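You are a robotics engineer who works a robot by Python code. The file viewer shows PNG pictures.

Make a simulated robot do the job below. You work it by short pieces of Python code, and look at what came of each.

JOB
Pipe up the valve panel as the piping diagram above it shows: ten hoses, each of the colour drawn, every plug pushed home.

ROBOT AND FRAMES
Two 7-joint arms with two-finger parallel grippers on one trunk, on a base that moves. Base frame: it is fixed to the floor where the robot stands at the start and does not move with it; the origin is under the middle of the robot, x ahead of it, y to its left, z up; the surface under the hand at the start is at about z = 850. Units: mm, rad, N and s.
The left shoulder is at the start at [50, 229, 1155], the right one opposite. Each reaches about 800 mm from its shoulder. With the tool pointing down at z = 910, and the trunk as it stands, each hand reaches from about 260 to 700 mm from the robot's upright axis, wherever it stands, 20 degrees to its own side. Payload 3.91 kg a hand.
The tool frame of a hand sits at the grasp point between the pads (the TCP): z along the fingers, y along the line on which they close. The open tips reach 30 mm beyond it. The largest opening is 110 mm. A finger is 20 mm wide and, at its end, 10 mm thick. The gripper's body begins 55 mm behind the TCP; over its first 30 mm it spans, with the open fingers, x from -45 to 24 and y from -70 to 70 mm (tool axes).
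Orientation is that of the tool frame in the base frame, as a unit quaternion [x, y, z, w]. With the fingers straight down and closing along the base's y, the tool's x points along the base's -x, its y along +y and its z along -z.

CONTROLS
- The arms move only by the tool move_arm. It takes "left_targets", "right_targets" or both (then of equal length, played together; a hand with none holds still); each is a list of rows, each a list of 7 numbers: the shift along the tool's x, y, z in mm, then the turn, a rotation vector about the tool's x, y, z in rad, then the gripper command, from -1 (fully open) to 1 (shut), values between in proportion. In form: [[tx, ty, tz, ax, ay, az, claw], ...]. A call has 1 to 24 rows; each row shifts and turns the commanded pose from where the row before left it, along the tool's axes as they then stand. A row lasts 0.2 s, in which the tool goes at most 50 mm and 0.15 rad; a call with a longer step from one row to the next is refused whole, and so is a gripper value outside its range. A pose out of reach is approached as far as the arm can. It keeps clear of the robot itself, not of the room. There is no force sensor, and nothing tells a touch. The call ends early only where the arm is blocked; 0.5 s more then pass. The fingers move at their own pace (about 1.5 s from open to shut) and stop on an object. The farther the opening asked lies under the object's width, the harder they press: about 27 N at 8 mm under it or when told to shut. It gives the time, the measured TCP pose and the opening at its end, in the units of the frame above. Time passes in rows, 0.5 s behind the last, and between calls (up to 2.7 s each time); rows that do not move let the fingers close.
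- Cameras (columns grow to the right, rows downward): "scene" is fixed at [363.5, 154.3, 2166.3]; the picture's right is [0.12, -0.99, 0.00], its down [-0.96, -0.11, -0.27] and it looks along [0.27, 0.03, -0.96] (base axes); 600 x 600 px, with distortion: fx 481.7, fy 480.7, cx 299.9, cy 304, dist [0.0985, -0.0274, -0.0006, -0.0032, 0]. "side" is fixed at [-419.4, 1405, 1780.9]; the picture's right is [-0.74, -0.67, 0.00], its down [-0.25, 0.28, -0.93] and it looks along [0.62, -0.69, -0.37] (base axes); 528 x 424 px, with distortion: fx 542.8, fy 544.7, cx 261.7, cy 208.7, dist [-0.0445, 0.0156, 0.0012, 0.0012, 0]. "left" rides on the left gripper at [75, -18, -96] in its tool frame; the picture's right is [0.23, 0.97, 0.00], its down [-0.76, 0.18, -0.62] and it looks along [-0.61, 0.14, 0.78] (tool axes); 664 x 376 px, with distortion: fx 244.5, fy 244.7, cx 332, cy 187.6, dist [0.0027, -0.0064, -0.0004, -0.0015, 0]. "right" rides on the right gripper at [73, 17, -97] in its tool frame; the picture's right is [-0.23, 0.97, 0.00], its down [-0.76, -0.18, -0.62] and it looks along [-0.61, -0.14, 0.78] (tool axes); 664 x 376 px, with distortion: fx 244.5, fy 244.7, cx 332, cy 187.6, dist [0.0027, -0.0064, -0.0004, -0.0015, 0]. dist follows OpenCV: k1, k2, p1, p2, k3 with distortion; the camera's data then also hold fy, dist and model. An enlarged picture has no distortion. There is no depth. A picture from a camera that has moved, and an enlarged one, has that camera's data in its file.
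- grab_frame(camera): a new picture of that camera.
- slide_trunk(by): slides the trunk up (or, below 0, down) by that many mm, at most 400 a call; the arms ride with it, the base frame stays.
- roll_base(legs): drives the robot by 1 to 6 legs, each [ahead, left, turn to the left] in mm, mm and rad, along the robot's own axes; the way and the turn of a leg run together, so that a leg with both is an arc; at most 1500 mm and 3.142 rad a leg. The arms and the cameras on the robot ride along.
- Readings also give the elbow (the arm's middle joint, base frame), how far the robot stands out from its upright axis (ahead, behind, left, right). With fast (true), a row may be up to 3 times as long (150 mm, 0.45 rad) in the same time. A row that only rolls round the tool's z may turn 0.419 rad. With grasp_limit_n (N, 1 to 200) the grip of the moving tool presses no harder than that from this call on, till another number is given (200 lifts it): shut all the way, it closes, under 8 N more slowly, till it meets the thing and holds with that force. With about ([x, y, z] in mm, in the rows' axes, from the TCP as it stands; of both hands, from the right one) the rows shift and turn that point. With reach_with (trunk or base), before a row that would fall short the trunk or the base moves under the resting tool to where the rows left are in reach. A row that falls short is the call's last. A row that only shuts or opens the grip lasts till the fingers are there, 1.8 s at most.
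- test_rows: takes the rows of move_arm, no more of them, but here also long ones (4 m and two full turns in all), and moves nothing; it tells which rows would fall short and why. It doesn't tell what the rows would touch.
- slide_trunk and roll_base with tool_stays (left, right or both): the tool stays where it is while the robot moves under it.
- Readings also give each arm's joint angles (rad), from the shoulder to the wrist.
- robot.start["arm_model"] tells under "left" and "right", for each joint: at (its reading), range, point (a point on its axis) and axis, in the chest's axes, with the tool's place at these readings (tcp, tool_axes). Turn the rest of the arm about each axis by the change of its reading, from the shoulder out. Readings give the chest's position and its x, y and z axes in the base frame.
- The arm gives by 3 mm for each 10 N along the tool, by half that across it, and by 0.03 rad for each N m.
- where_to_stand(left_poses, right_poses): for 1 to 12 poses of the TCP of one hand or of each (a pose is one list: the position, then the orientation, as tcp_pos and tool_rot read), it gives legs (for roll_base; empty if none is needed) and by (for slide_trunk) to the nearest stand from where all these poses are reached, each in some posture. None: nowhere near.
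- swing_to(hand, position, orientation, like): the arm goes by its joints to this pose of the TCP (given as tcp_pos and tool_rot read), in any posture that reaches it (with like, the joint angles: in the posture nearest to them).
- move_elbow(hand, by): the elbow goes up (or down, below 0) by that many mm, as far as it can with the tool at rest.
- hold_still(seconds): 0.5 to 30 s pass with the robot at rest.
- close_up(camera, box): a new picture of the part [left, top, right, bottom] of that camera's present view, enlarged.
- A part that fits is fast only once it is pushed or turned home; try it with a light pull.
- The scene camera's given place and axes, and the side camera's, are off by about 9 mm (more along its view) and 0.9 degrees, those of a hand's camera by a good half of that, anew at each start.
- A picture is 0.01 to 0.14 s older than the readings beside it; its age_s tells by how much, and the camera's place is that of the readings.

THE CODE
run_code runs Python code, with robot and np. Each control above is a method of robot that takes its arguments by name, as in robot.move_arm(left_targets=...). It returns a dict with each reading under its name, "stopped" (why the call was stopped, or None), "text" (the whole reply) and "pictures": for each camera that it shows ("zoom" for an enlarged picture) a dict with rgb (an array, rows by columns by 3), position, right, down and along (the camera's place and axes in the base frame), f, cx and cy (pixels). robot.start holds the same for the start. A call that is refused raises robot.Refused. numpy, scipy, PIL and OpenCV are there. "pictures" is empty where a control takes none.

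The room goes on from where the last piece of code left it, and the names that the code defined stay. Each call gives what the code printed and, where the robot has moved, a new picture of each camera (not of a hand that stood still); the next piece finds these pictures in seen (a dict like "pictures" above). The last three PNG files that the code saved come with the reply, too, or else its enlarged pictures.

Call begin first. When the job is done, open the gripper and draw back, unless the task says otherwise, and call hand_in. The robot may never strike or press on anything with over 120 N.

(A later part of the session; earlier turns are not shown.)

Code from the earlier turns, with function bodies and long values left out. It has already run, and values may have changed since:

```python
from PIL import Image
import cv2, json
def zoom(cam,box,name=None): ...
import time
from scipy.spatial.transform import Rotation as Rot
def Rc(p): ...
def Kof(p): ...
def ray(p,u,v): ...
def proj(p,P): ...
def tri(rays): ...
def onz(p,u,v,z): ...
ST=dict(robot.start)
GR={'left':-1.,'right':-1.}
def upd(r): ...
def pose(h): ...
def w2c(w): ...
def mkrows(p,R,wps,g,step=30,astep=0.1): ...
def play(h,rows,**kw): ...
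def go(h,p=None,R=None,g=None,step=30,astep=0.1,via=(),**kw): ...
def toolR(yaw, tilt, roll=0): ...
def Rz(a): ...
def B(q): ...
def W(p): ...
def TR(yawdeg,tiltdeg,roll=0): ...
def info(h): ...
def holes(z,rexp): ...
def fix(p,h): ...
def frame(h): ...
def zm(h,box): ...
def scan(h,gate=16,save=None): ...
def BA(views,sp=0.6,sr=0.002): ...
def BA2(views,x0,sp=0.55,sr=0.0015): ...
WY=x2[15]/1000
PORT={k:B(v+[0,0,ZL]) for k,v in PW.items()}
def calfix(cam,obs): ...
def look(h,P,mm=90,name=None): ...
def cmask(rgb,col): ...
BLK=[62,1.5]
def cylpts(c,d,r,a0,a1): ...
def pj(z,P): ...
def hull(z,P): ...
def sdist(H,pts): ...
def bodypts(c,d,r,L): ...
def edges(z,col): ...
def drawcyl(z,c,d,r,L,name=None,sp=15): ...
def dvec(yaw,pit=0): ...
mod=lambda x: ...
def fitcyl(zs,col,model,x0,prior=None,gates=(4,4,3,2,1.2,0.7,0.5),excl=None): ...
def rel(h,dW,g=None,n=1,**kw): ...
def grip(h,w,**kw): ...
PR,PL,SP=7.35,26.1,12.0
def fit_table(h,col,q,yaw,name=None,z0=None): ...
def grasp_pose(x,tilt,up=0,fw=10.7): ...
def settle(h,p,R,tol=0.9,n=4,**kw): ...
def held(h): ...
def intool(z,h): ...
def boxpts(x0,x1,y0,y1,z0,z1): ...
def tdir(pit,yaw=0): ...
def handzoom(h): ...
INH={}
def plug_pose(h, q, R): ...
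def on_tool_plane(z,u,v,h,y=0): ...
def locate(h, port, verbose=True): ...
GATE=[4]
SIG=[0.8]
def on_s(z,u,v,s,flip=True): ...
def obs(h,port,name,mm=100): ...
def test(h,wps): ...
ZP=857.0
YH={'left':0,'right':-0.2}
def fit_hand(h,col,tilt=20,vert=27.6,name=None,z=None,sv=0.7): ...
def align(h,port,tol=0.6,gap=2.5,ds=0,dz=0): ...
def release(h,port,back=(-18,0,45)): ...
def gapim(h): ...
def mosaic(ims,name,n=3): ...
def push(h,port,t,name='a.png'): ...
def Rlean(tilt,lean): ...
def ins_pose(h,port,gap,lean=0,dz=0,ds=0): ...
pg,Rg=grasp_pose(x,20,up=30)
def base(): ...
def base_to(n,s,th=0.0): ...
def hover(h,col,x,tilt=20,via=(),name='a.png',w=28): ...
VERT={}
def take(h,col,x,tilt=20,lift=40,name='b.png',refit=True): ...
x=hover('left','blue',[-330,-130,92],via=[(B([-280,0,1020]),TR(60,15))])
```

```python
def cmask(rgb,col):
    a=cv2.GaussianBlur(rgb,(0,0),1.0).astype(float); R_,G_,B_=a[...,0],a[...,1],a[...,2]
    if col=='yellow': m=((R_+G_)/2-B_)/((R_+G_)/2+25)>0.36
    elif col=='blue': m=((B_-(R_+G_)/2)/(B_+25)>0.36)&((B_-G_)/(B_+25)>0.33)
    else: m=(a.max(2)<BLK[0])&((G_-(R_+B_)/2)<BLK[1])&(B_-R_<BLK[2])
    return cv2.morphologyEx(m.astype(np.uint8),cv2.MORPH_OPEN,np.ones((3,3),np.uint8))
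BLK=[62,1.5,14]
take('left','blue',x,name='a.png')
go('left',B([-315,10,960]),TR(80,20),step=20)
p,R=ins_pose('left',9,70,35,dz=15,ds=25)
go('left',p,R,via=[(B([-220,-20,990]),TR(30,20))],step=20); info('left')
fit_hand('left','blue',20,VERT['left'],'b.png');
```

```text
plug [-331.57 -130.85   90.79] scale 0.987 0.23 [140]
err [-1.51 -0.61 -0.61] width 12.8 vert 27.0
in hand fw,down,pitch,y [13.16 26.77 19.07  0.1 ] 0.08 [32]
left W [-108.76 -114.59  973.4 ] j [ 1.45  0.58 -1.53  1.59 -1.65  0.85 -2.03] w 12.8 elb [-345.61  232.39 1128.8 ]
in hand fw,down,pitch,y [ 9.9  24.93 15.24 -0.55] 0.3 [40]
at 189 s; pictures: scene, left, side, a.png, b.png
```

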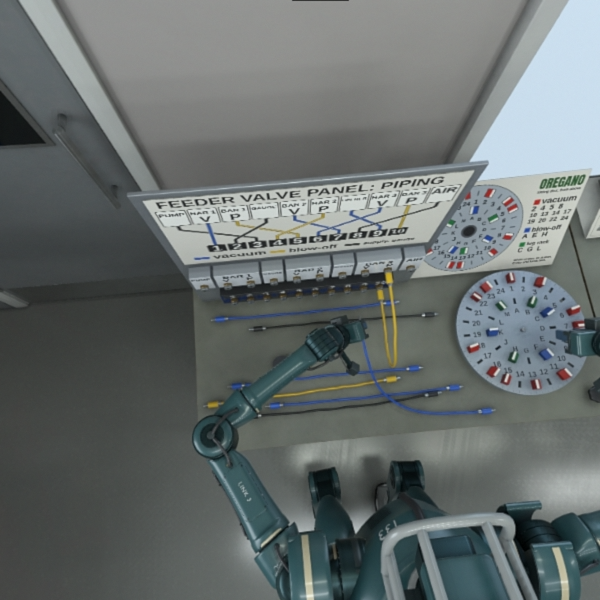

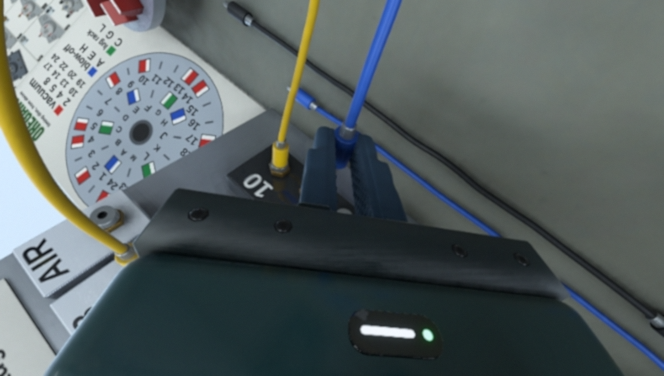

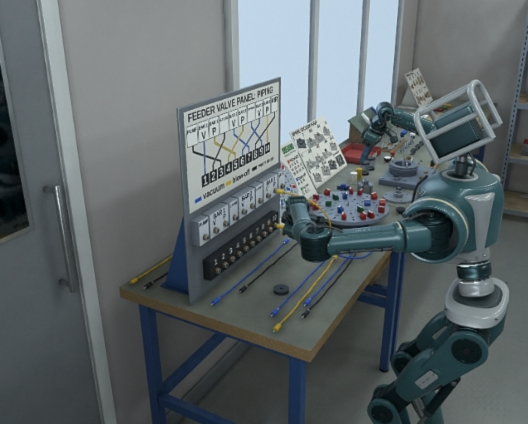

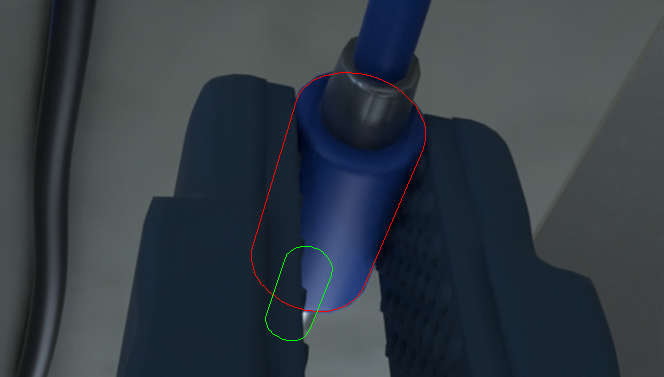

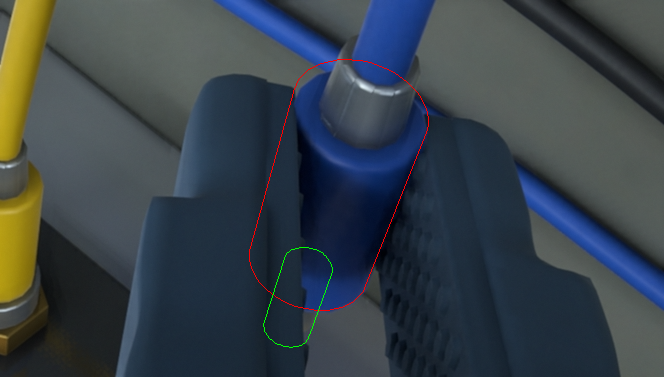

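```python
def set_inh(h,fw,down,pit,y,tilt=20):
    dn=np.array([np.sin(np.radians(tilt)),0,np.cos(np.radians(tilt))]); INH[h]=(tdir(tilt)*fw+dn*down+[0,y,0],tdir(pit))
def check_hand(h,name):
    z=handzoom(h); drawcyl(z,INH[h][0],INH[h][1],PR*0.995,PL*0.995,name=name,sp=SP)
set_inh('left',13.16,26.8,19.5,0.1)
p,R=ins_pose('left',9,30,35); go('left',p,R,step=12)
p,R=ins_pose('left',9,10,35); go('left',p,R,step=6)
check_hand('left','b.png')
t=align('left',9)
ok=push('left',9,t); print(ok)
```

```text
OFF left [-0.86  1.05  2.72] 0.006
holes [] corr [ 0.15  0.04 -0.6 ] tip-port [-3.62  0.33 -1.19] dir deg [0.1  0.26]
aligned 3 [-3.14 -0.15 -0.04] [0.17 0.18]
push 0.9>0.7 4.9>3.9 8.9>6.9 12.9>9.0 15.9>13.7 17.9>13.5 19.9>13.2 21.9>13.2 [13.18  0.45 -0.08]
light pull [13.32  1.02 -0.96]
final [13.82  0.17 -0.2 ]
True
at 206 s; pictures: scene, left, side, b.png, a.png
```

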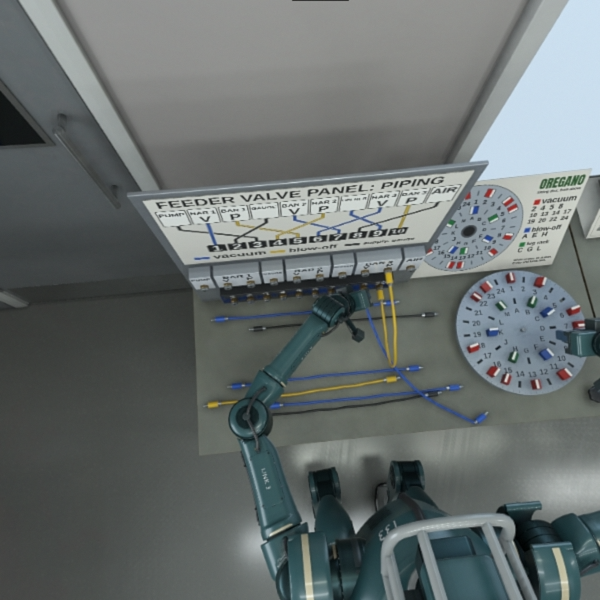

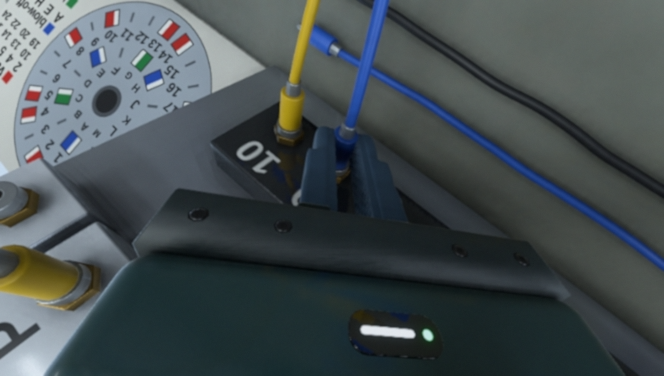

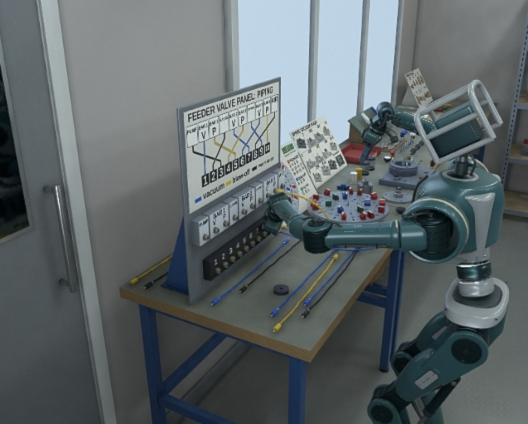

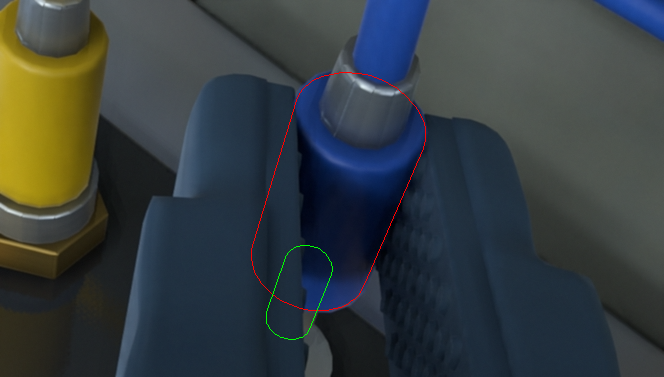

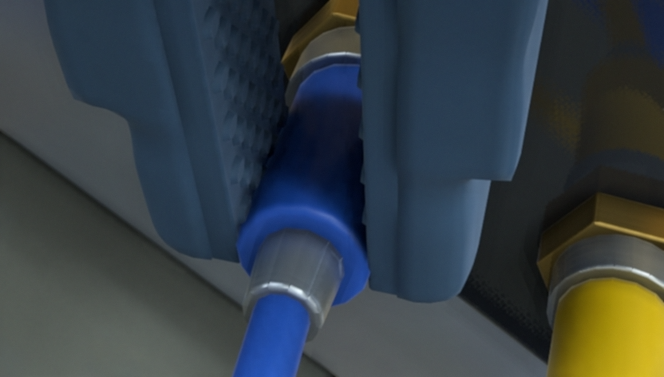

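```python
release('left',9,back=(-18,26,37))
grip('left',0)
go('left',B([-110,170,990]),TR(0,25),via=[(B([-90,-30,1010]),Rlean(20,20))])
z=look('left',B([-45,190,857]),mm=220,name='a.png')
zoom('scene',[340,270,540,470],'b.png');
```

```text
OFF left [-0.94  0.21  3.  ] 0.003
at 212 s; pictures: scene, left, side, a.png, b.png
```

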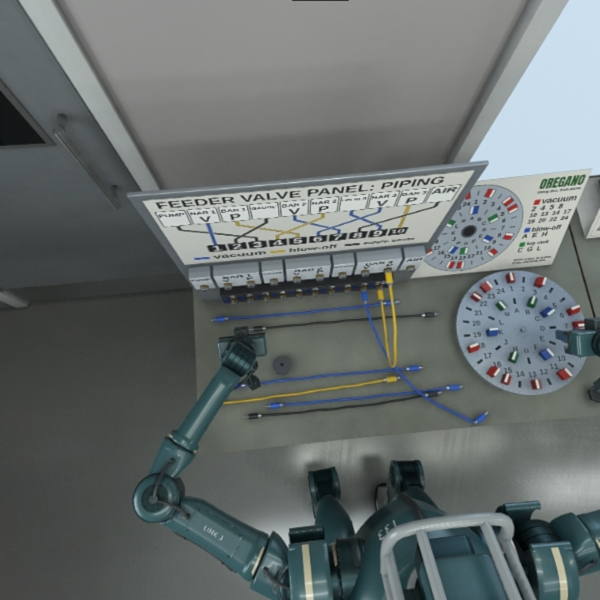

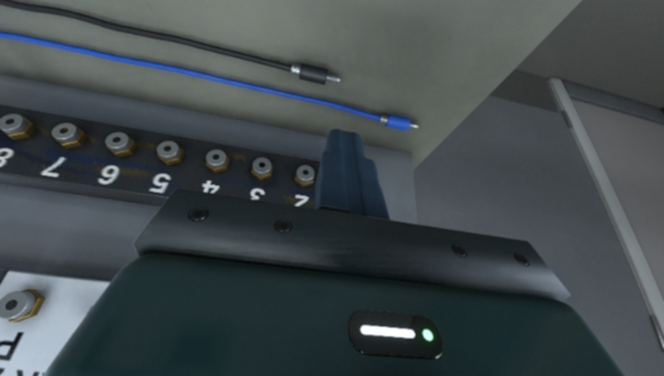

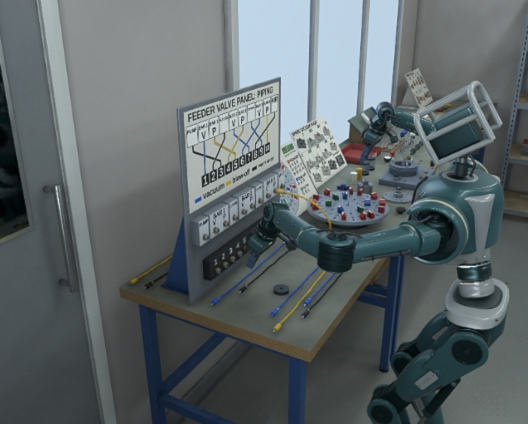

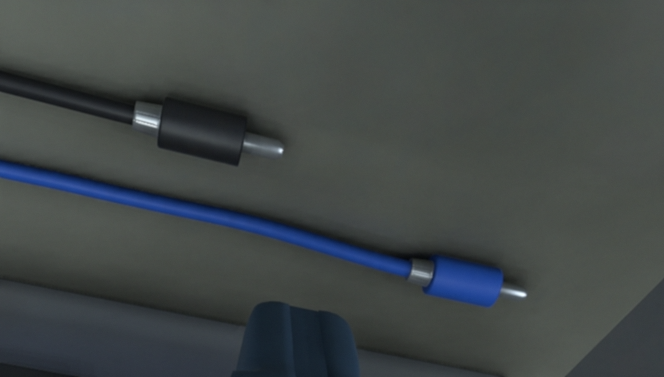

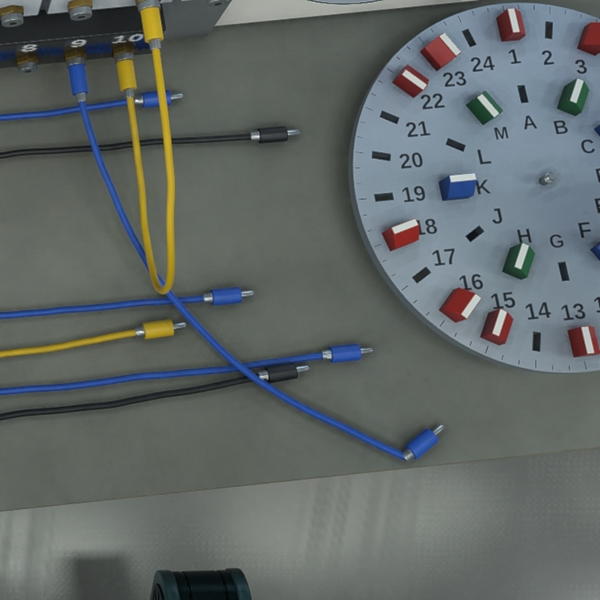

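```python
def click(z,a,b,z0=None):
    A=W(onz(z,*a,z0 or ZP)); C=W(onz(z,*b,z0 or ZP)); x=np.array([*(A+C)[:2]/2,np.degrees(np.arctan2(*(C-A)[1::-1]))]); print('click',x); return x
def szoom(box,name=None):
    z=zm('scene',box)
    if name: Image.fromarray(z['rgb']).save(name)
    return z
z=szoom([340,270,540,470]); x=click(z,(413,451),(434,433))
go('left',B([-200,200,1030]),TR(60,15))
x=hover('right','blue',x,via=[(B([-330,-450,1050]),TR(-40,20))]); info('right')
```

```text
click [-357.09 -429.09  -58.15]
OFF right [ 20.71 -11.33  63.09] 0.145
OFF right [15.91 -7.43 38.49] 0.091
plug [-357.54 -425.75  -59.42] scale 0.992 0.06 [198]
right W [-348.83 -430.71  952.4 ] j [ 1.84  1.19 -1.99  2.51 -1.91  1.61 -0.89] w 27.7 elb [-484.18 -659.53 1184.4 ]
at 219 s; pictures: scene, right, left, side, a.png
```

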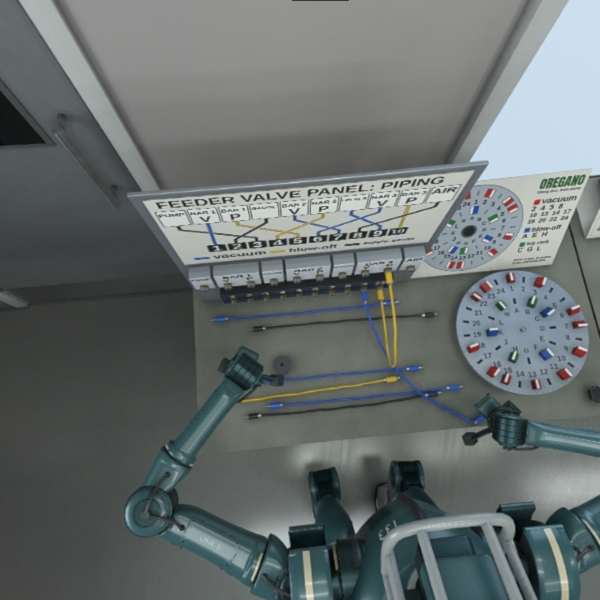

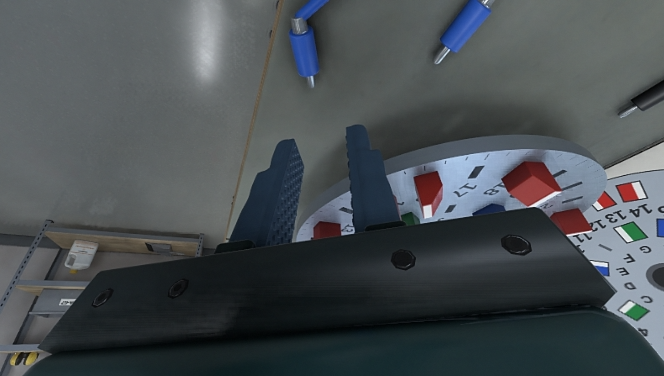

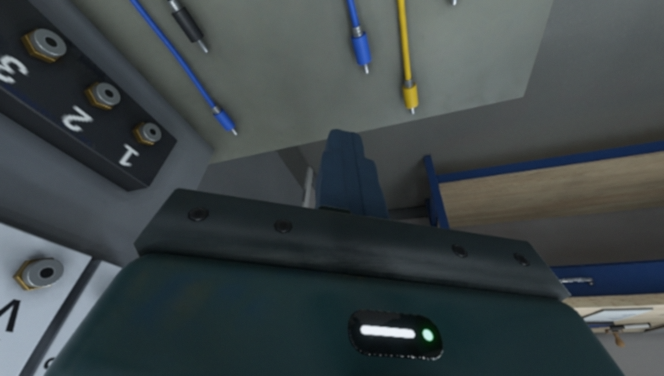

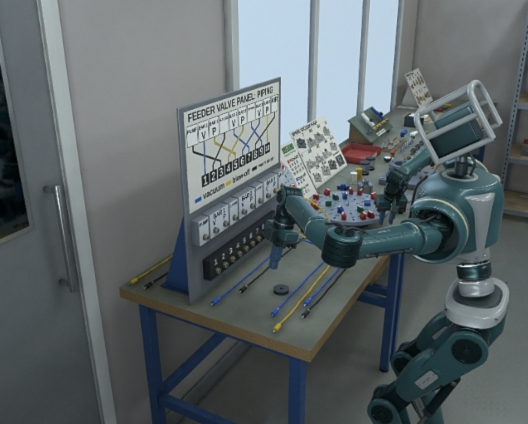

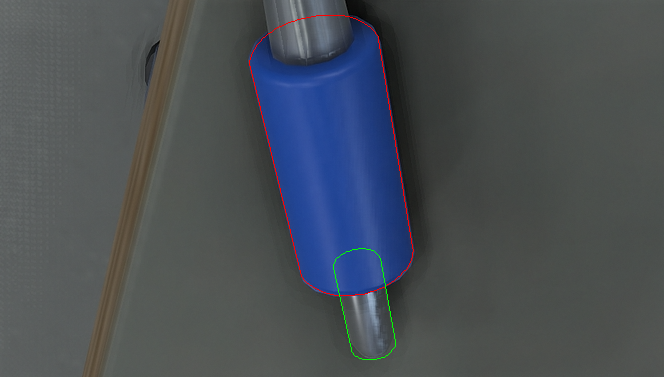

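```python
class Short(Exception): pass
def reach(h,wps):
    p0,R0=pose(h); rows=mkrows(p0,R0,wps,GR[h],step=120,astep=0.4)
    if len(rows)>24: rows=mkrows(p0,R0,wps,GR[h],step=400,astep=0.8)
    return robot.test_rows(**{h+'_targets':rows})['text']
def go(h,p=None,R=None,g=None,step=30,astep=0.1,via=(),check=True,**kw):
    p0,R0=pose(h)
    if g is not None: GR[h]=g
    p=p0 if p is None else np.array(p,float); R=R0 if R is None else R
    wps=list(via)+[(p,R)]
    if check:
        tx=reach(h,wps)
        if 'every row is in reach' not in tx: raise Short(tx[:500])
    r=play(h,mkrows(p0,R0,wps,GR[h],step,astep),**kw)
    p1,R1=pose(h); e=np.linalg.norm(p1-p); ea=Rot.from_matrix(R.T@R1).magnitude()
    if e>7 or ea>0.04: print('OFF',h,p1-p,round(ea,3))
    if e>20 or r.get('stopped'): raise Short('fell short')
    return r
def trunk(by): r=upd(robot.slide_trunk(by=float(by))); print('chest z',ST['chest position'][2]); return r
trunk(80)
x=hover('right','blue',x); info('right')
take('right','blue',x,lift=30)
def putdown(h,x,tilt=20,via=()):
    R=TR(x[2],tilt); p=B([x[0],x[1],ZP+0.3])-R@INH[h][0]
    go(h,p+[0,0,20],R,via=via,step=15); go(h,p,R,step=7); grip(h,28); rel(h,[0,0,60],n=3)
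putdown('right',[-325,-447,-80])
go('right',B([-300,-480,1020]),TR(-60,20))
szoom([340,270,540,470],'a.png');
```

```text
chest z 1234.6
plug [-359.01 -424.77  -59.41] scale 0.980 0.06 [165]
right W [-362.05 -414.65  913.7 ] j [ 1.5   1.   -2.16  2.37 -2.29  1.46 -0.56] w 27.7 elb [-435.45 -629.83 1218.6 ]
plug [-358.82 -427.38  -59.47] scale 0.978 0.21 [149]
err [-0.93  1.46 -1.61] width 12.8 vert 26.0
in hand fw,down,pitch,y [11.54 26.44 20.76 -0.18] 0.07 [42]
at 231 s; pictures: scene, right, left, side, b.png, a.png
```

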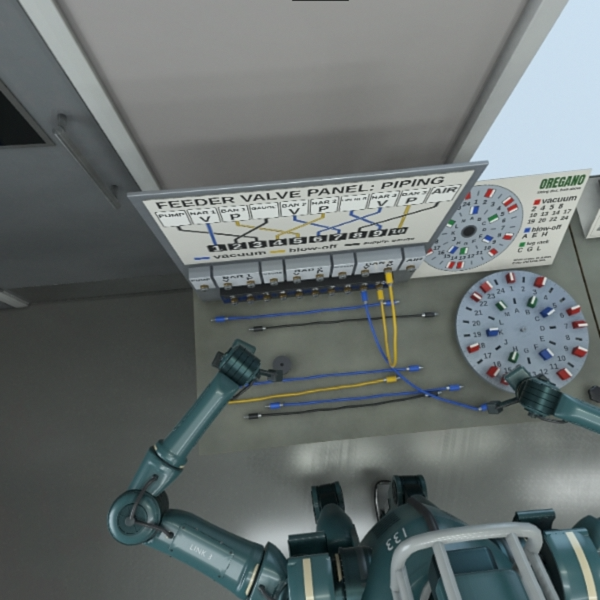

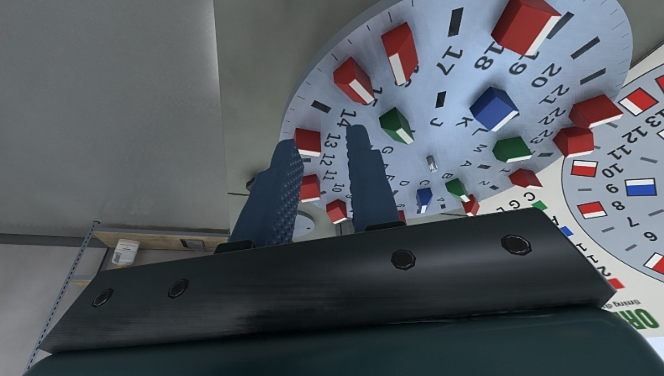

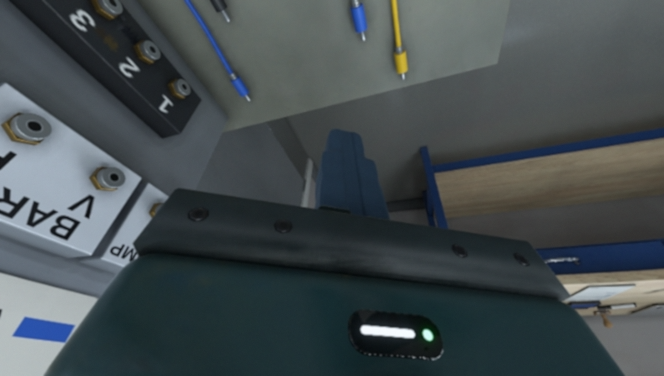

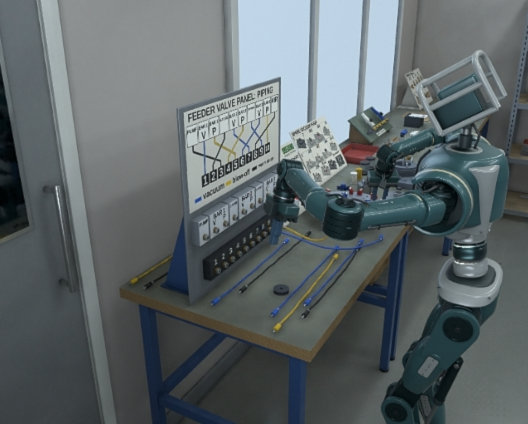

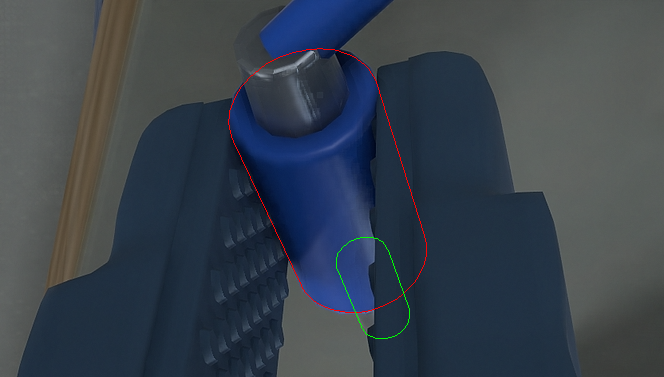

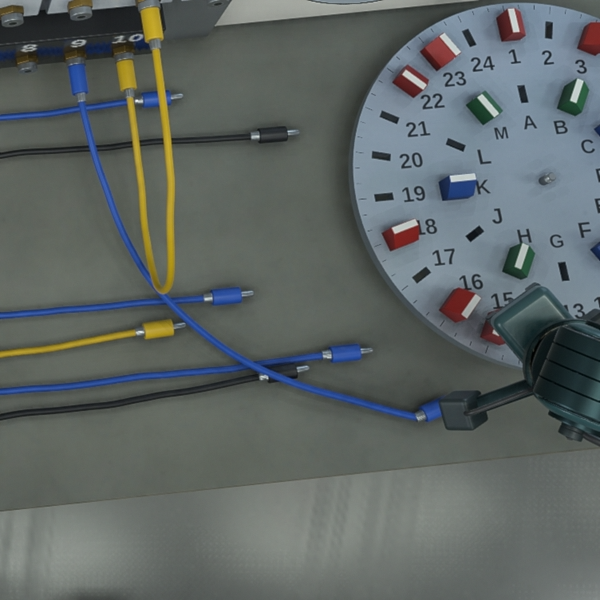

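```python
trunk(-50)
go('right',B([-300,-450,1060]),TR(-60,20))
base_to(-660,-50)
z=szoom([190,330,330,470],'b.png')
x=[-299,178,92]
x=hover('left','black',x); info('left')
```

```text
chest z 1187.1
base [-659.67  -50.74    0.  ]
plug [-295.26  175.51   89.84] scale 0.815 0.31 [124]
left W [-299.09  168.53  914.9 ] j [ 1.47  0.8  -1.78  2.12 -1.84  1.71 -0.18] w 28.1 elb [-381.48  382.09 1156.9 ]
at 239 s; pictures: scene, right, left, side, b.png, a.png
```

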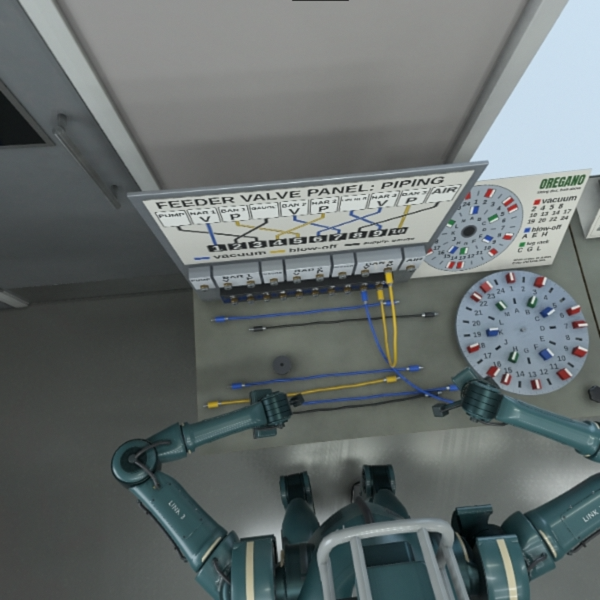

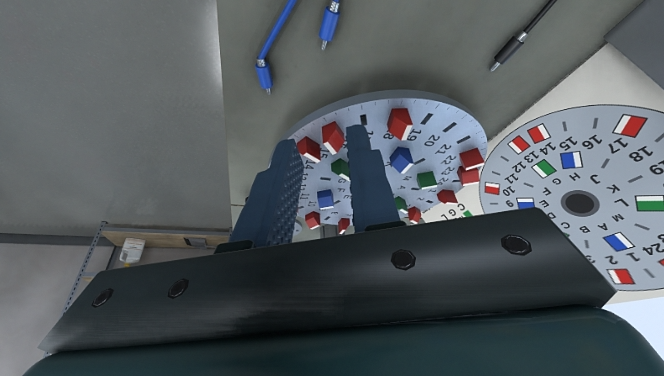

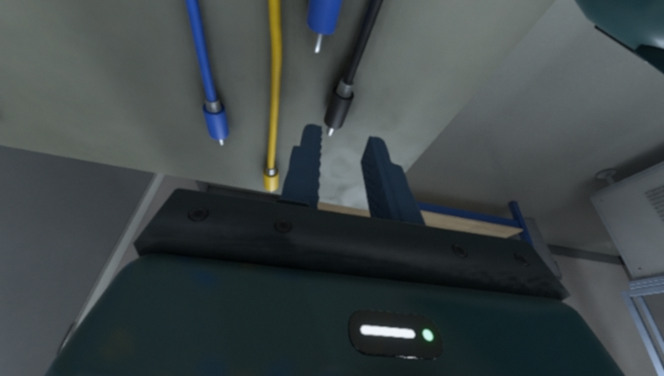

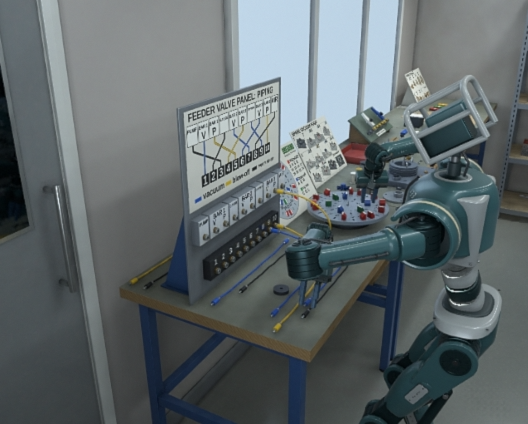

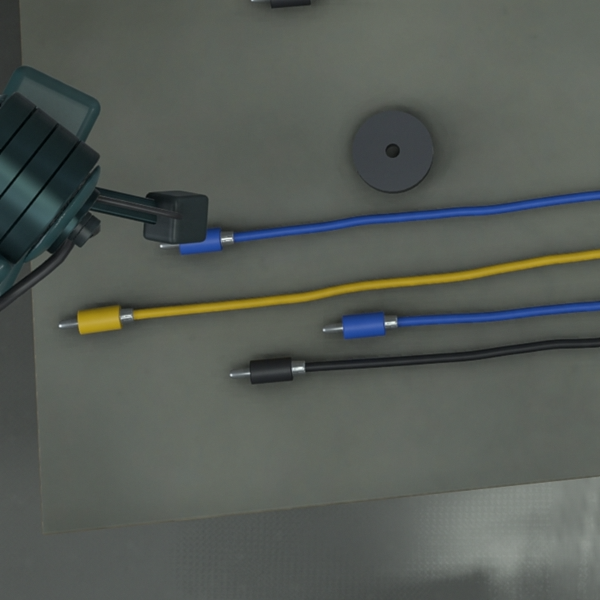

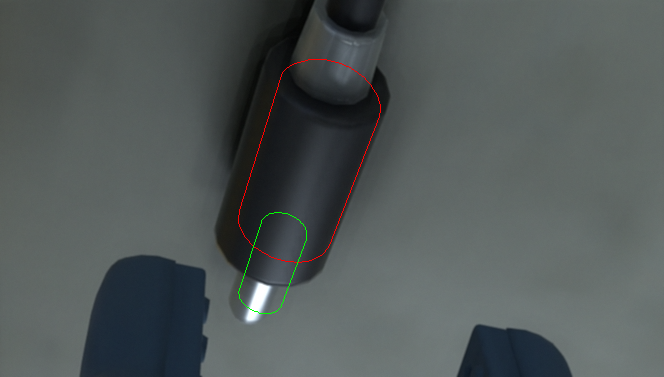

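```python
from scipy.optimize import minimize
from scipy.ndimage import map_coordinates
import itertools
def outline(z,c,d,r,L,n=120):
    H=hull(z,bodypts(c,d,r,L)); Hc=np.vstack([H,H[:1]]); s=np.r_[0,np.cumsum(np.linalg.norm(np.diff(Hc,axis=0),axis=1))]
    f=lambda t:np.stack([np.interp(t%s[-1],s,Hc[:,0]),np.interp(t%s[-1],s,Hc[:,1])],1)
    t=(np.arange(n)+.5)/n*s[-1]; P=f(t); T=f(t+2)-f(t-2); T/=np.linalg.norm(T,axis=1)[:,None]
    return P,np.stack([T[:,1],-T[:,0]],1)
def gradfit(z,model,x0,steps,prior=None,excl=None,grid=None):
    I=np.log(z['rgb'].astype(np.float32)+25)
    G={}
    for sg in(5,2.5,1.2):
        J=cv2.GaussianBlur(I,(0,0),sg); G[sg]=(cv2.Sobel(J,cv2.CV_32F,1,0,ksize=3)*sg/8,cv2.Sobel(J,cv2.CV_32F,0,1,ksize=3)*sg/8)
    def score(x,sg):
        c,d,r,L=model(x); P,N=outline(z,c,d,r,L)
        w=np.clip(sdist(hull(z,cylpts(c,d,5.3,-L/2-30,-L/2)),P)/3,0,1)
        if excl is not None: w=w*excl(P)
        mx=P[:,0].astype(np.float32)[None]; my=P[:,1].astype(np.float32)[None]
        gx=cv2.remap(G[sg][0],mx,my,cv2.INTER_LINEAR)[0]; gy=cv2.remap(G[sg][1],mx,my,cv2.INTER_LINEAR)[0]
        gn=np.linalg.norm(gx*N[:,:1]+gy*N[:,1:],axis=1); gt=np.linalg.norm(gx*N[:,1:]-gy*N[:,:1],axis=1)
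        v=np.clip(gn-gt,0,None); v=v/(v+0.06)
        return -(w*v).sum()/w.sum()+(prior(x) if prior else 0)
    x0=np.array(x0,float); steps=np.array(steps,float)
    cands=[x0+np.array(g) for g in itertools.product(*grid)] if grid else [x0]
    cands.sort(key=lambda x:score(x,5)); best=None
    for x in cands[:3]:
        for sg in(5,2.5,1.2):
            sim=np.vstack([x,x+np.diag(steps*sg/5)])
            s=minimize(score,x,args=(sg,),method='Nelder-Mead',options=dict(initial_simplex=sim,xatol=0.03,fatol=1e-3,maxfev=150)); x=s.x
        if best is None or s.fun<best[1]: best=(x,s.fun)
    return best[0],round(-best[1],2)
def fit_table(h,col,q,yaw,name=None,z0=None,rng=5):
    z0=ZP if z0 is None else z0
    z=look(h,B([q[0],q[1],z0]),mm=80)
    m=lambda x:(B([x[0],x[1],z0]),dvec(x[2],0),PR*x[3],PL*x[3])
    g=np.arange(-rng,rng+.1,1.25)
    x,e=gradfit(z,m,[q[0],q[1],yaw,0.993],[1,1,2,0.02],prior=lambda x:((x[3]-0.993)/0.02)**2*0.01,grid=[g,g,[-4,0,4],[0]])
    if name: drawcyl(z,*m(x),name=name,sp=SP)
    print('plug',x[:3],'scale %.3f'%x[3],'score',e); return x
def fit_hand(h,col,tilt=20,vert=27.6,name=None,z=None,sv=0.7):
    z=handzoom(h) if z is None else z
    sg=1 if h=='right' else -1
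    dn=np.array([np.sin(np.radians(tilt)),0,np.cos(np.radians(tilt))]); d0=tdir(tilt)
    Hf=hull(z,boxpts(-10.5,10.5,sg*5.8,sg*20,-10,30.5)); Hg=hull(z,boxpts(-10.5,10.5,-sg*6.3,-sg*20,-10,29.5))
    m=lambda x:(d0*x[0]+dn*x[1]+[0,x[3],0],tdir(x[2]),PR*0.995,PL*0.995)
    pr=lambda x:0.01*(((x[1]-vert)/sv)**2+((x[2]-tilt)/1.2)**2+((x[3]-YH[h])/0.3)**2)
    ex=lambda P:np.clip(sdist(Hf,P)/3,0,1)*(0.3+0.7*np.clip(sdist(Hg,P)/3,0,1))
    x,e=gradfit(z,m,[11.5,vert,tilt,YH[h]],[1,0.5,1,0.2],prior=pr,excl=ex,grid=[np.arange(-5,5.1,0.7),[0],[0],[0]])
    im=drawcyl(z,*m(x),sp=SP)
    if name: Image.fromarray(im).save(name)
    INH[h]=(m(x)[0],m(x)[1]); print('in hand fw,down,pitch,y',x,'score',e); return im
YH['left']=0.1
t0=time.time(); x=fit_table('left','black',[-296,178],90,'a.png'); print(time.time()-t0)
```

```text
plug [-294.29  176.14   89.82] scale 1.002 score 0.72
3.717240333557129
at 239 s; pictures: a.png
```

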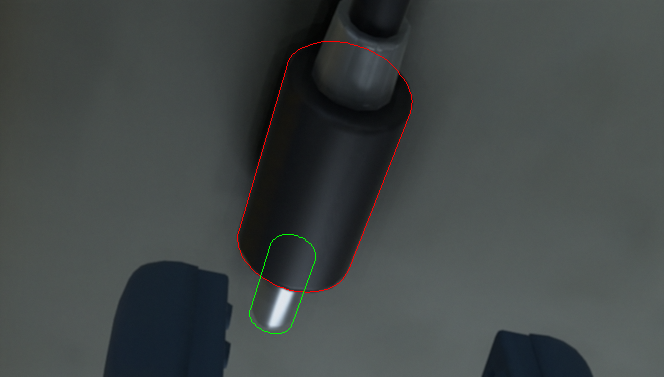

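```python
take('left','black',x,lift=25,name='a.png')
go('left',B([-330,345,925]),TR(90,20),step=15)
z=szoom([320,330,500,470],'b.png'); info('left')
```

```text
plug [-295.09  176.22   89.73] scale 1.002 score 0.72
err [-0.22 -1.37  0.39] width 12.6 vert 27.9
in hand fw,down,pitch,y [11.85 26.92 19.34  0.15] score 0.63
left W [-330.74  342.7   924.  ] j [ 1.51  1.4  -1.83  2.21 -2.    1.6  -0.71] w 12.6 elb [-538.99  477.97 1175.1 ]
at 245 s; pictures: scene, left, side, a.png, b.png
```

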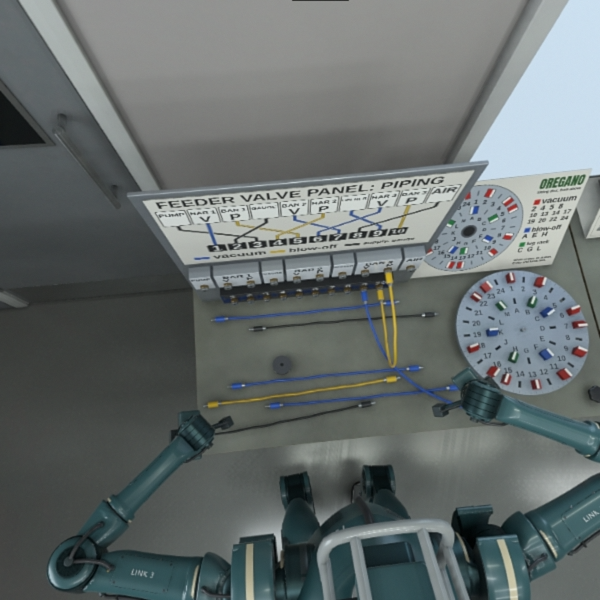

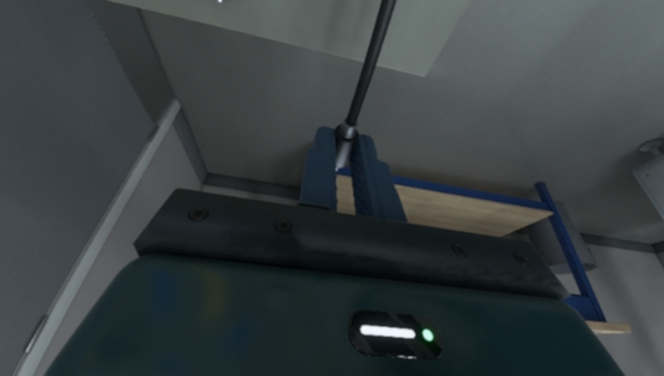

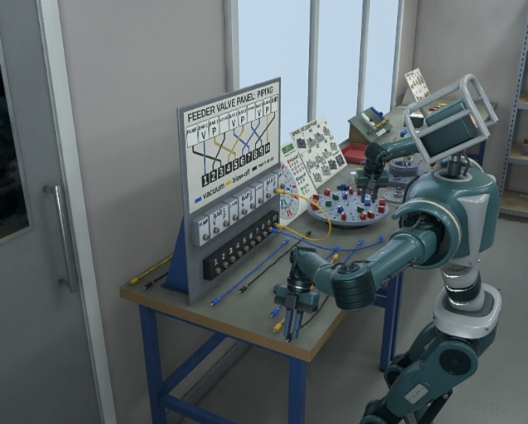

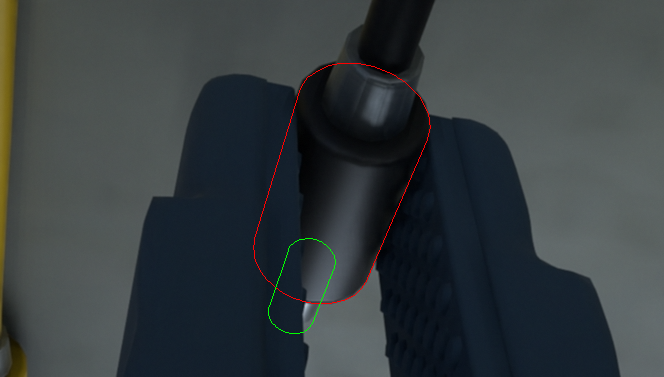

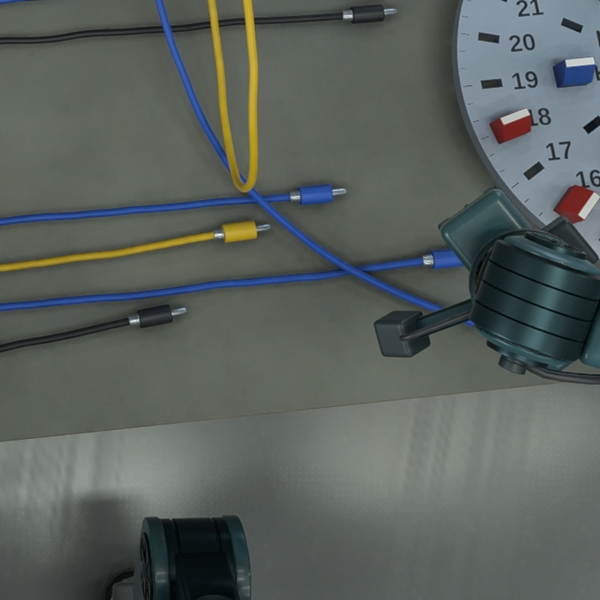

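```python
x=click(z,(140,319),(172,314))
x=hover('right','black',x,via=[(B([-330,-200,1030]),TR(-80,20))],w=23); info('right')
take('right','black',x,lift=30)
```

```text
click [-294.6  -130.73  -87.08]
plug [-295.08 -129.51  -85.57] scale 0.994 score 0.73
right W [-293.46 -120.42  914.3 ] j [ 1.57  0.26 -1.9   1.86 -1.67  1.61 -0.01] w 22.8 elb [-306.93 -339.34 1187.8 ]
plug [-294.41 -128.35  -85.47] scale 0.985 score 0.71
err [0.24 0.05 2.19] width 12.5 vert 29.8
in hand fw,down,pitch,y [11.03 29.8  19.83 -0.23] score 0.74
at 253 s; pictures: scene, right, side, a.png, b.png
```

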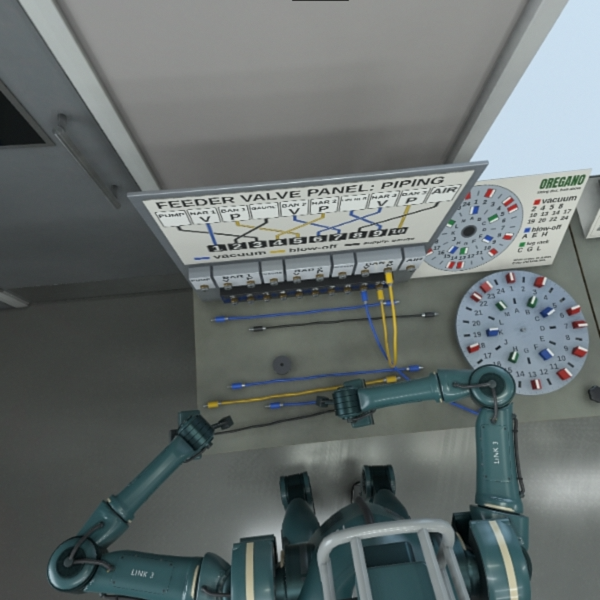

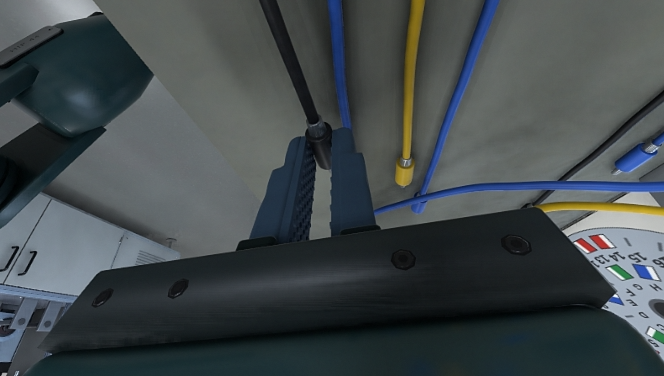

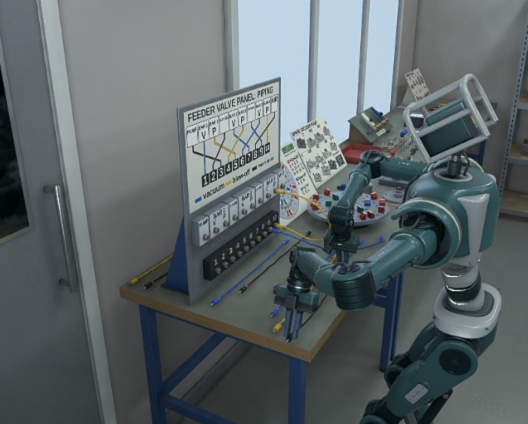

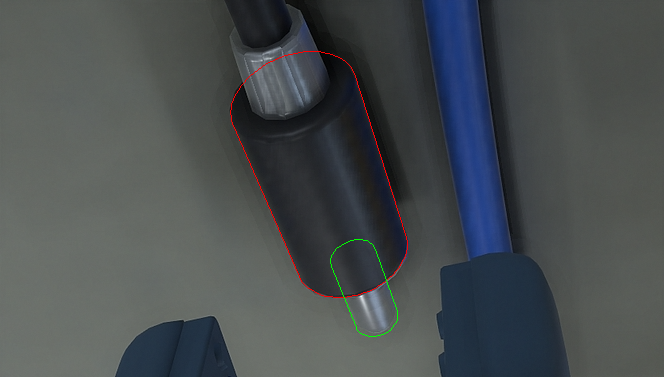

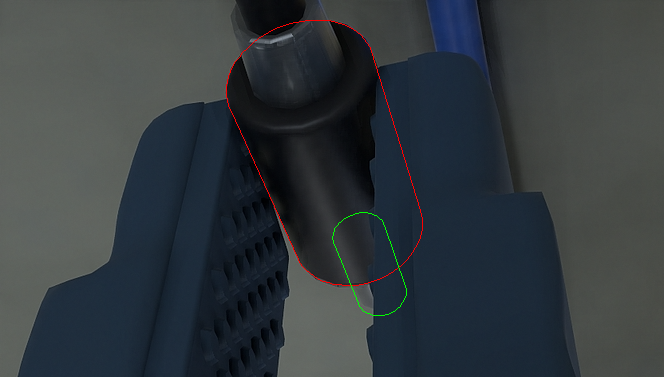

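```python
def putdown(h,x,tilt=20,via=(),up=60):
    R=TR(x[2],tilt); p=B([x[0],x[1],ZP+0.3])-R@INH[h][0]
    go(h,p+[0,0,20],R,via=via,step=15); go(h,p,R,step=7); grip(h,28)
    if up: rel(h,[0,0,up],n=3)
putdown('right',[-330,-125,-90],up=8)
x=fit_table('right','black',[-330,-125],-90,'a.png')
take('right','black',x,lift=30)
```

```text
plug [-327.51 -130.1   -95.26] scale 0.993 score 0.73
plug [-327.77 -131.79  -95.25] scale 0.987 score 0.72
err [-1.06 -0.6  -0.01] width 12.9 vert 27.6
in hand fw,down,pitch,y [10.88 27.43 19.94 -0.3 ] score 0.71
at 259 s; pictures: scene, right, side, a.png, b.png
```

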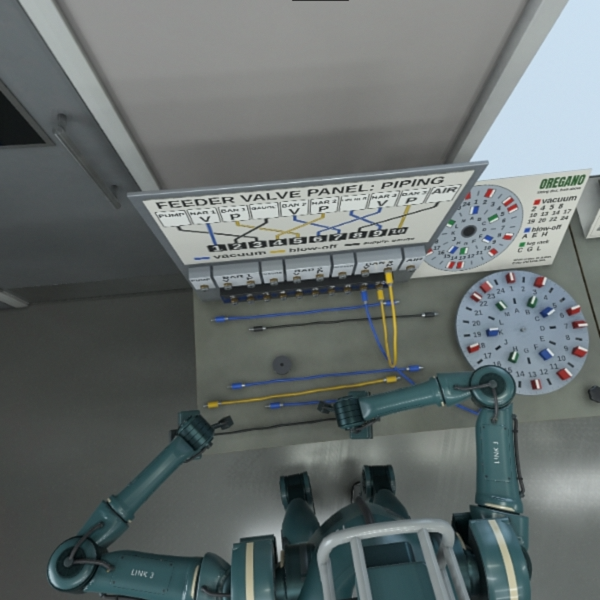

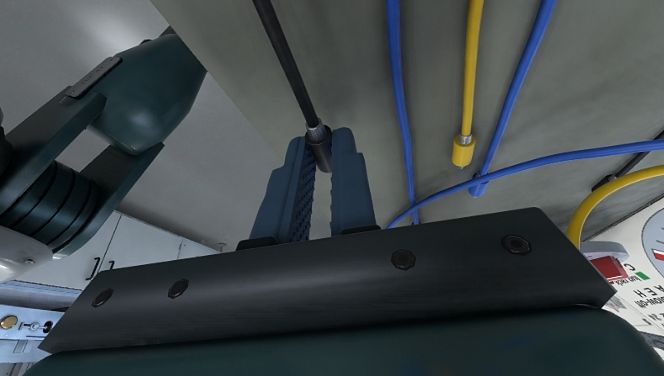

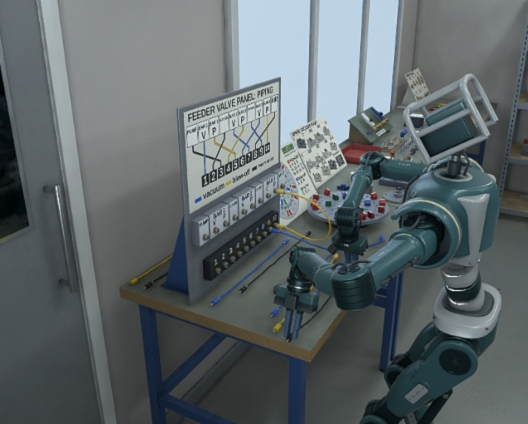

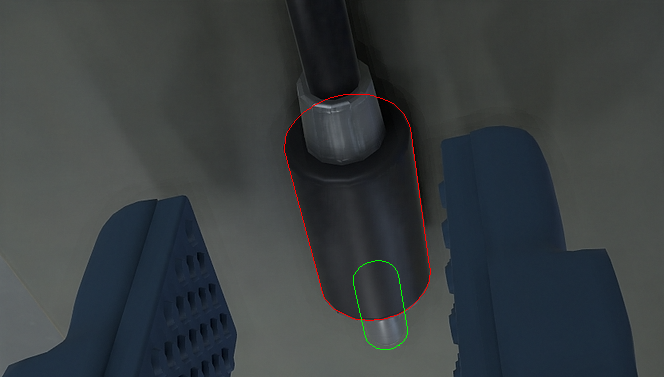

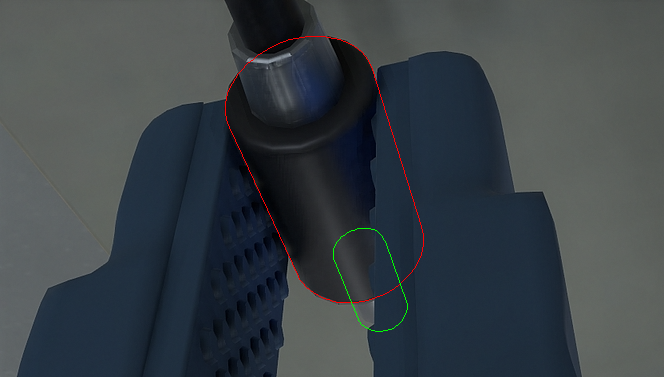

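```python
def joint_pt(h,p,R): c,d=INH[h]; return p+R@(c-d*22)
def go2(L,Rr,step=25,astep=0.1,maxd=440):
    for h,w in(('left',L),('right',Rr)):
        tx=reach(h,w)
        if 'every row is in reach' not in tx: raise Short(tx[:500])
    cur={h:pose(h) for h in('left','right')}; rows={'left':[],'right':[]}
    for wl,wr in zip(L,Rr):
        dd=np.linalg.norm(joint_pt('left',*wl)-joint_pt('right',*wr))
        if maxd and dd>maxd: raise Short('hose too taut %.0f'%dd)
        tg={'left':wl,'right':wr}
        n=max(len(mkrows(*cur[h],[tg[h]],GR[h],step,astep)) for h in tg)
        for h in tg:
            p,R=cur[h]; p1,R1=tg[h]; rv=Rot.from_matrix(R.T@R1).as_rotvec()/n; dp=(np.array(p1)-p)/n; dR=Rot.from_rotvec(rv).as_matrix()
            for i in range(n): rows[h].append(list(map(float,list(R.T@dp)+list(rv)+[GR[h]]))); R=R@dR
            cur[h]=(np.array(p1,float),R1)
    for i in range(0,len(rows['left']),24):
        r=upd(robot.move_arm(left_targets=rows['left'][i:i+24],right_targets=rows['right'][i:i+24]))
        if r.get('stopped'): raise Short(r['text'][:500])
    for h in cur:
        e=pose(h)[0]-cur[h][0]
        if np.linalg.norm(e)>7: print('OFF',h,e)
        if np.linalg.norm(e)>20: raise Short('fell short')
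def PZ(q,yaw,tilt=20): return (B(q),TR(yaw,tilt))
go2([PZ([-320,290,1020],80),PZ([-220,50,1020],30),ins_pose('left',8,60,25,dz=10,ds=10)],
    [PZ([-320,-140,1020],-85),PZ([-290,-280,1060],-65),PZ([-270,-330,1060],-50)])
info('left');info('right')
print(reach('left',[ins_pose('left',8,-22,25)]))
check_hand('left','a.png')
```

```text
Traceback (most recent call last):
  File "code51", line 25, in <module>
    go2([PZ([-320,290,1020],80),PZ([-220,50,1020],30),ins_pose('left',8,60,25,dz=10,ds=10)],
    ~~~^^^^^^^^^^^^^^^^^^^^^^^^^^^^^^^^^^^^^^^^^^^^^^^^^^^^^^^^^^^^^^^^^^^^^^^^^^^^^^^^^^^^^
  File "code51", line 6, in go2
    if 'every row is in reach' not in tx: raise Short(tx[:500])
                                          ^^^^^^^^^^^^^^^^^^^^^
Short: left hand would fall short: row 4, 5, 6 (row 4: the arm would meet the other arm; short by 39.0 mm and 0.14 rad; another posture of the arm reaches the last pose; with reach_with the robot looks for a place from which the rows are in reach)
at 259 s; pictures: scene, side
```

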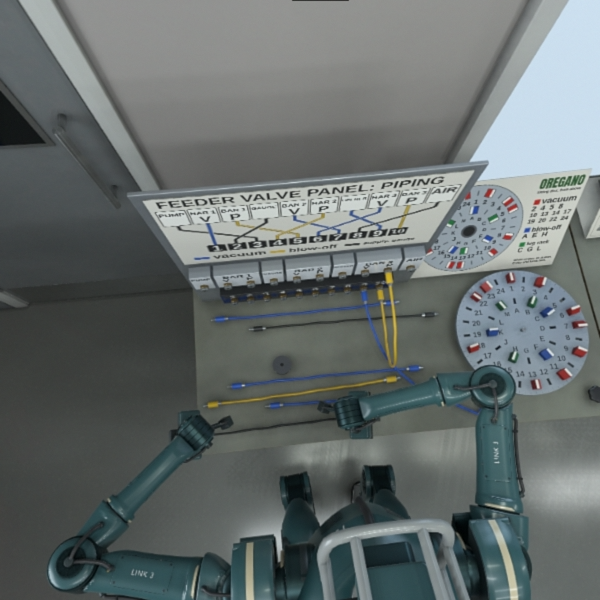

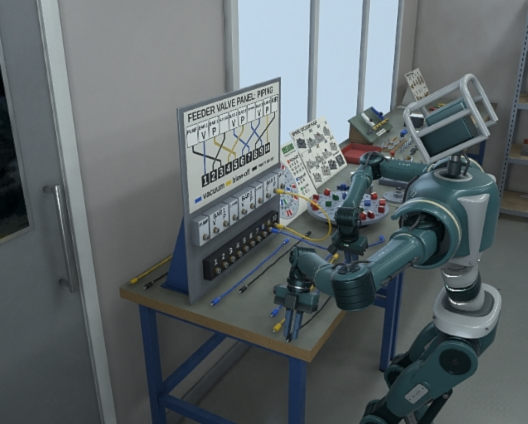

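```python
def rows2(L,Rr,step,astep):
    cur={h:pose(h) for h in('left','right')}; rows={'left':[],'right':[]}
    for wl,wr in zip(L,Rr):
        tg={'left':wl,'right':wr}
        n=max(len(mkrows(*cur[h],[tg[h]],GR[h],step,astep)) for h in tg)
        for h in tg:
            p,R=cur[h]; p1,R1=tg[h]; rv=Rot.from_matrix(R.T@R1).as_rotvec()/n; dp=(np.array(p1)-p)/n; dR=Rot.from_rotvec(rv).as_matrix()
            for i in range(n): rows[h].append(list(map(float,list(R.T@dp)+list(rv)+[GR[h]]))); R=R@dR
            cur[h]=(np.array(p1,float),R1)
    return rows,cur
def reach2(L,Rr):
    rows,_=rows2(L,Rr,90,0.3)
    if len(rows['left'])>24: rows,_=rows2(L,Rr,250,0.7)
    return robot.test_rows(left_targets=rows['left'],right_targets=rows['right'])['text']
def go2(L,Rr,step=25,astep=0.1,maxd=440):
    for wl,wr in zip(L,Rr):
        dd=np.linalg.norm(joint_pt('left',*wl)-joint_pt('right',*wr))
        if maxd and dd>maxd: raise Short('hose too taut %.0f'%dd)
    tx=reach2(L,Rr)
    if 'every row is in reach' not in tx: raise Short(tx[:500])
    rows,cur=rows2(L,Rr,step,astep)
    for i in range(0,len(rows['left']),24):
        r=upd(robot.move_arm(left_targets=rows['left'][i:i+24],right_targets=rows['right'][i:i+24]))
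        if r.get('stopped'): raise Short(r['text'][:500])
    for h in cur:
        e=pose(h)[0]-cur[h][0]
        if np.linalg.norm(e)>7: print('OFF',h,e)
        if np.linalg.norm(e)>20: raise Short('fell short')
go2([PZ([-320,290,1020],80),PZ([-220,70,1020],30),ins_pose('left',8,60,25,dz=10,ds=10)],
    [PZ([-320,-140,1020],-85),PZ([-290,-290,1060],-65),PZ([-270,-340,1060],-50)])
info('left');info('right')
print(reach('left',[ins_pose('left',8,-22,25)]))
check_hand('left','a.png')
```

```text
left W [-99.15 -89.89 969.2 ] j [ 1.43  0.29 -1.54  1.42 -1.87  1.01 -1.89] w 12.6 elb [-311.14  249.6  1143.8 ]
right W [-269.97 -341.74 1059.8 ] j [ 1.92  1.11 -1.78  2.24 -1.7   1.7  -1.19] w 12.8 elb [-463.67 -554.69 1238.3 ]
every row is in reach
at 265 s; pictures: scene, right, left, side, a.png
```

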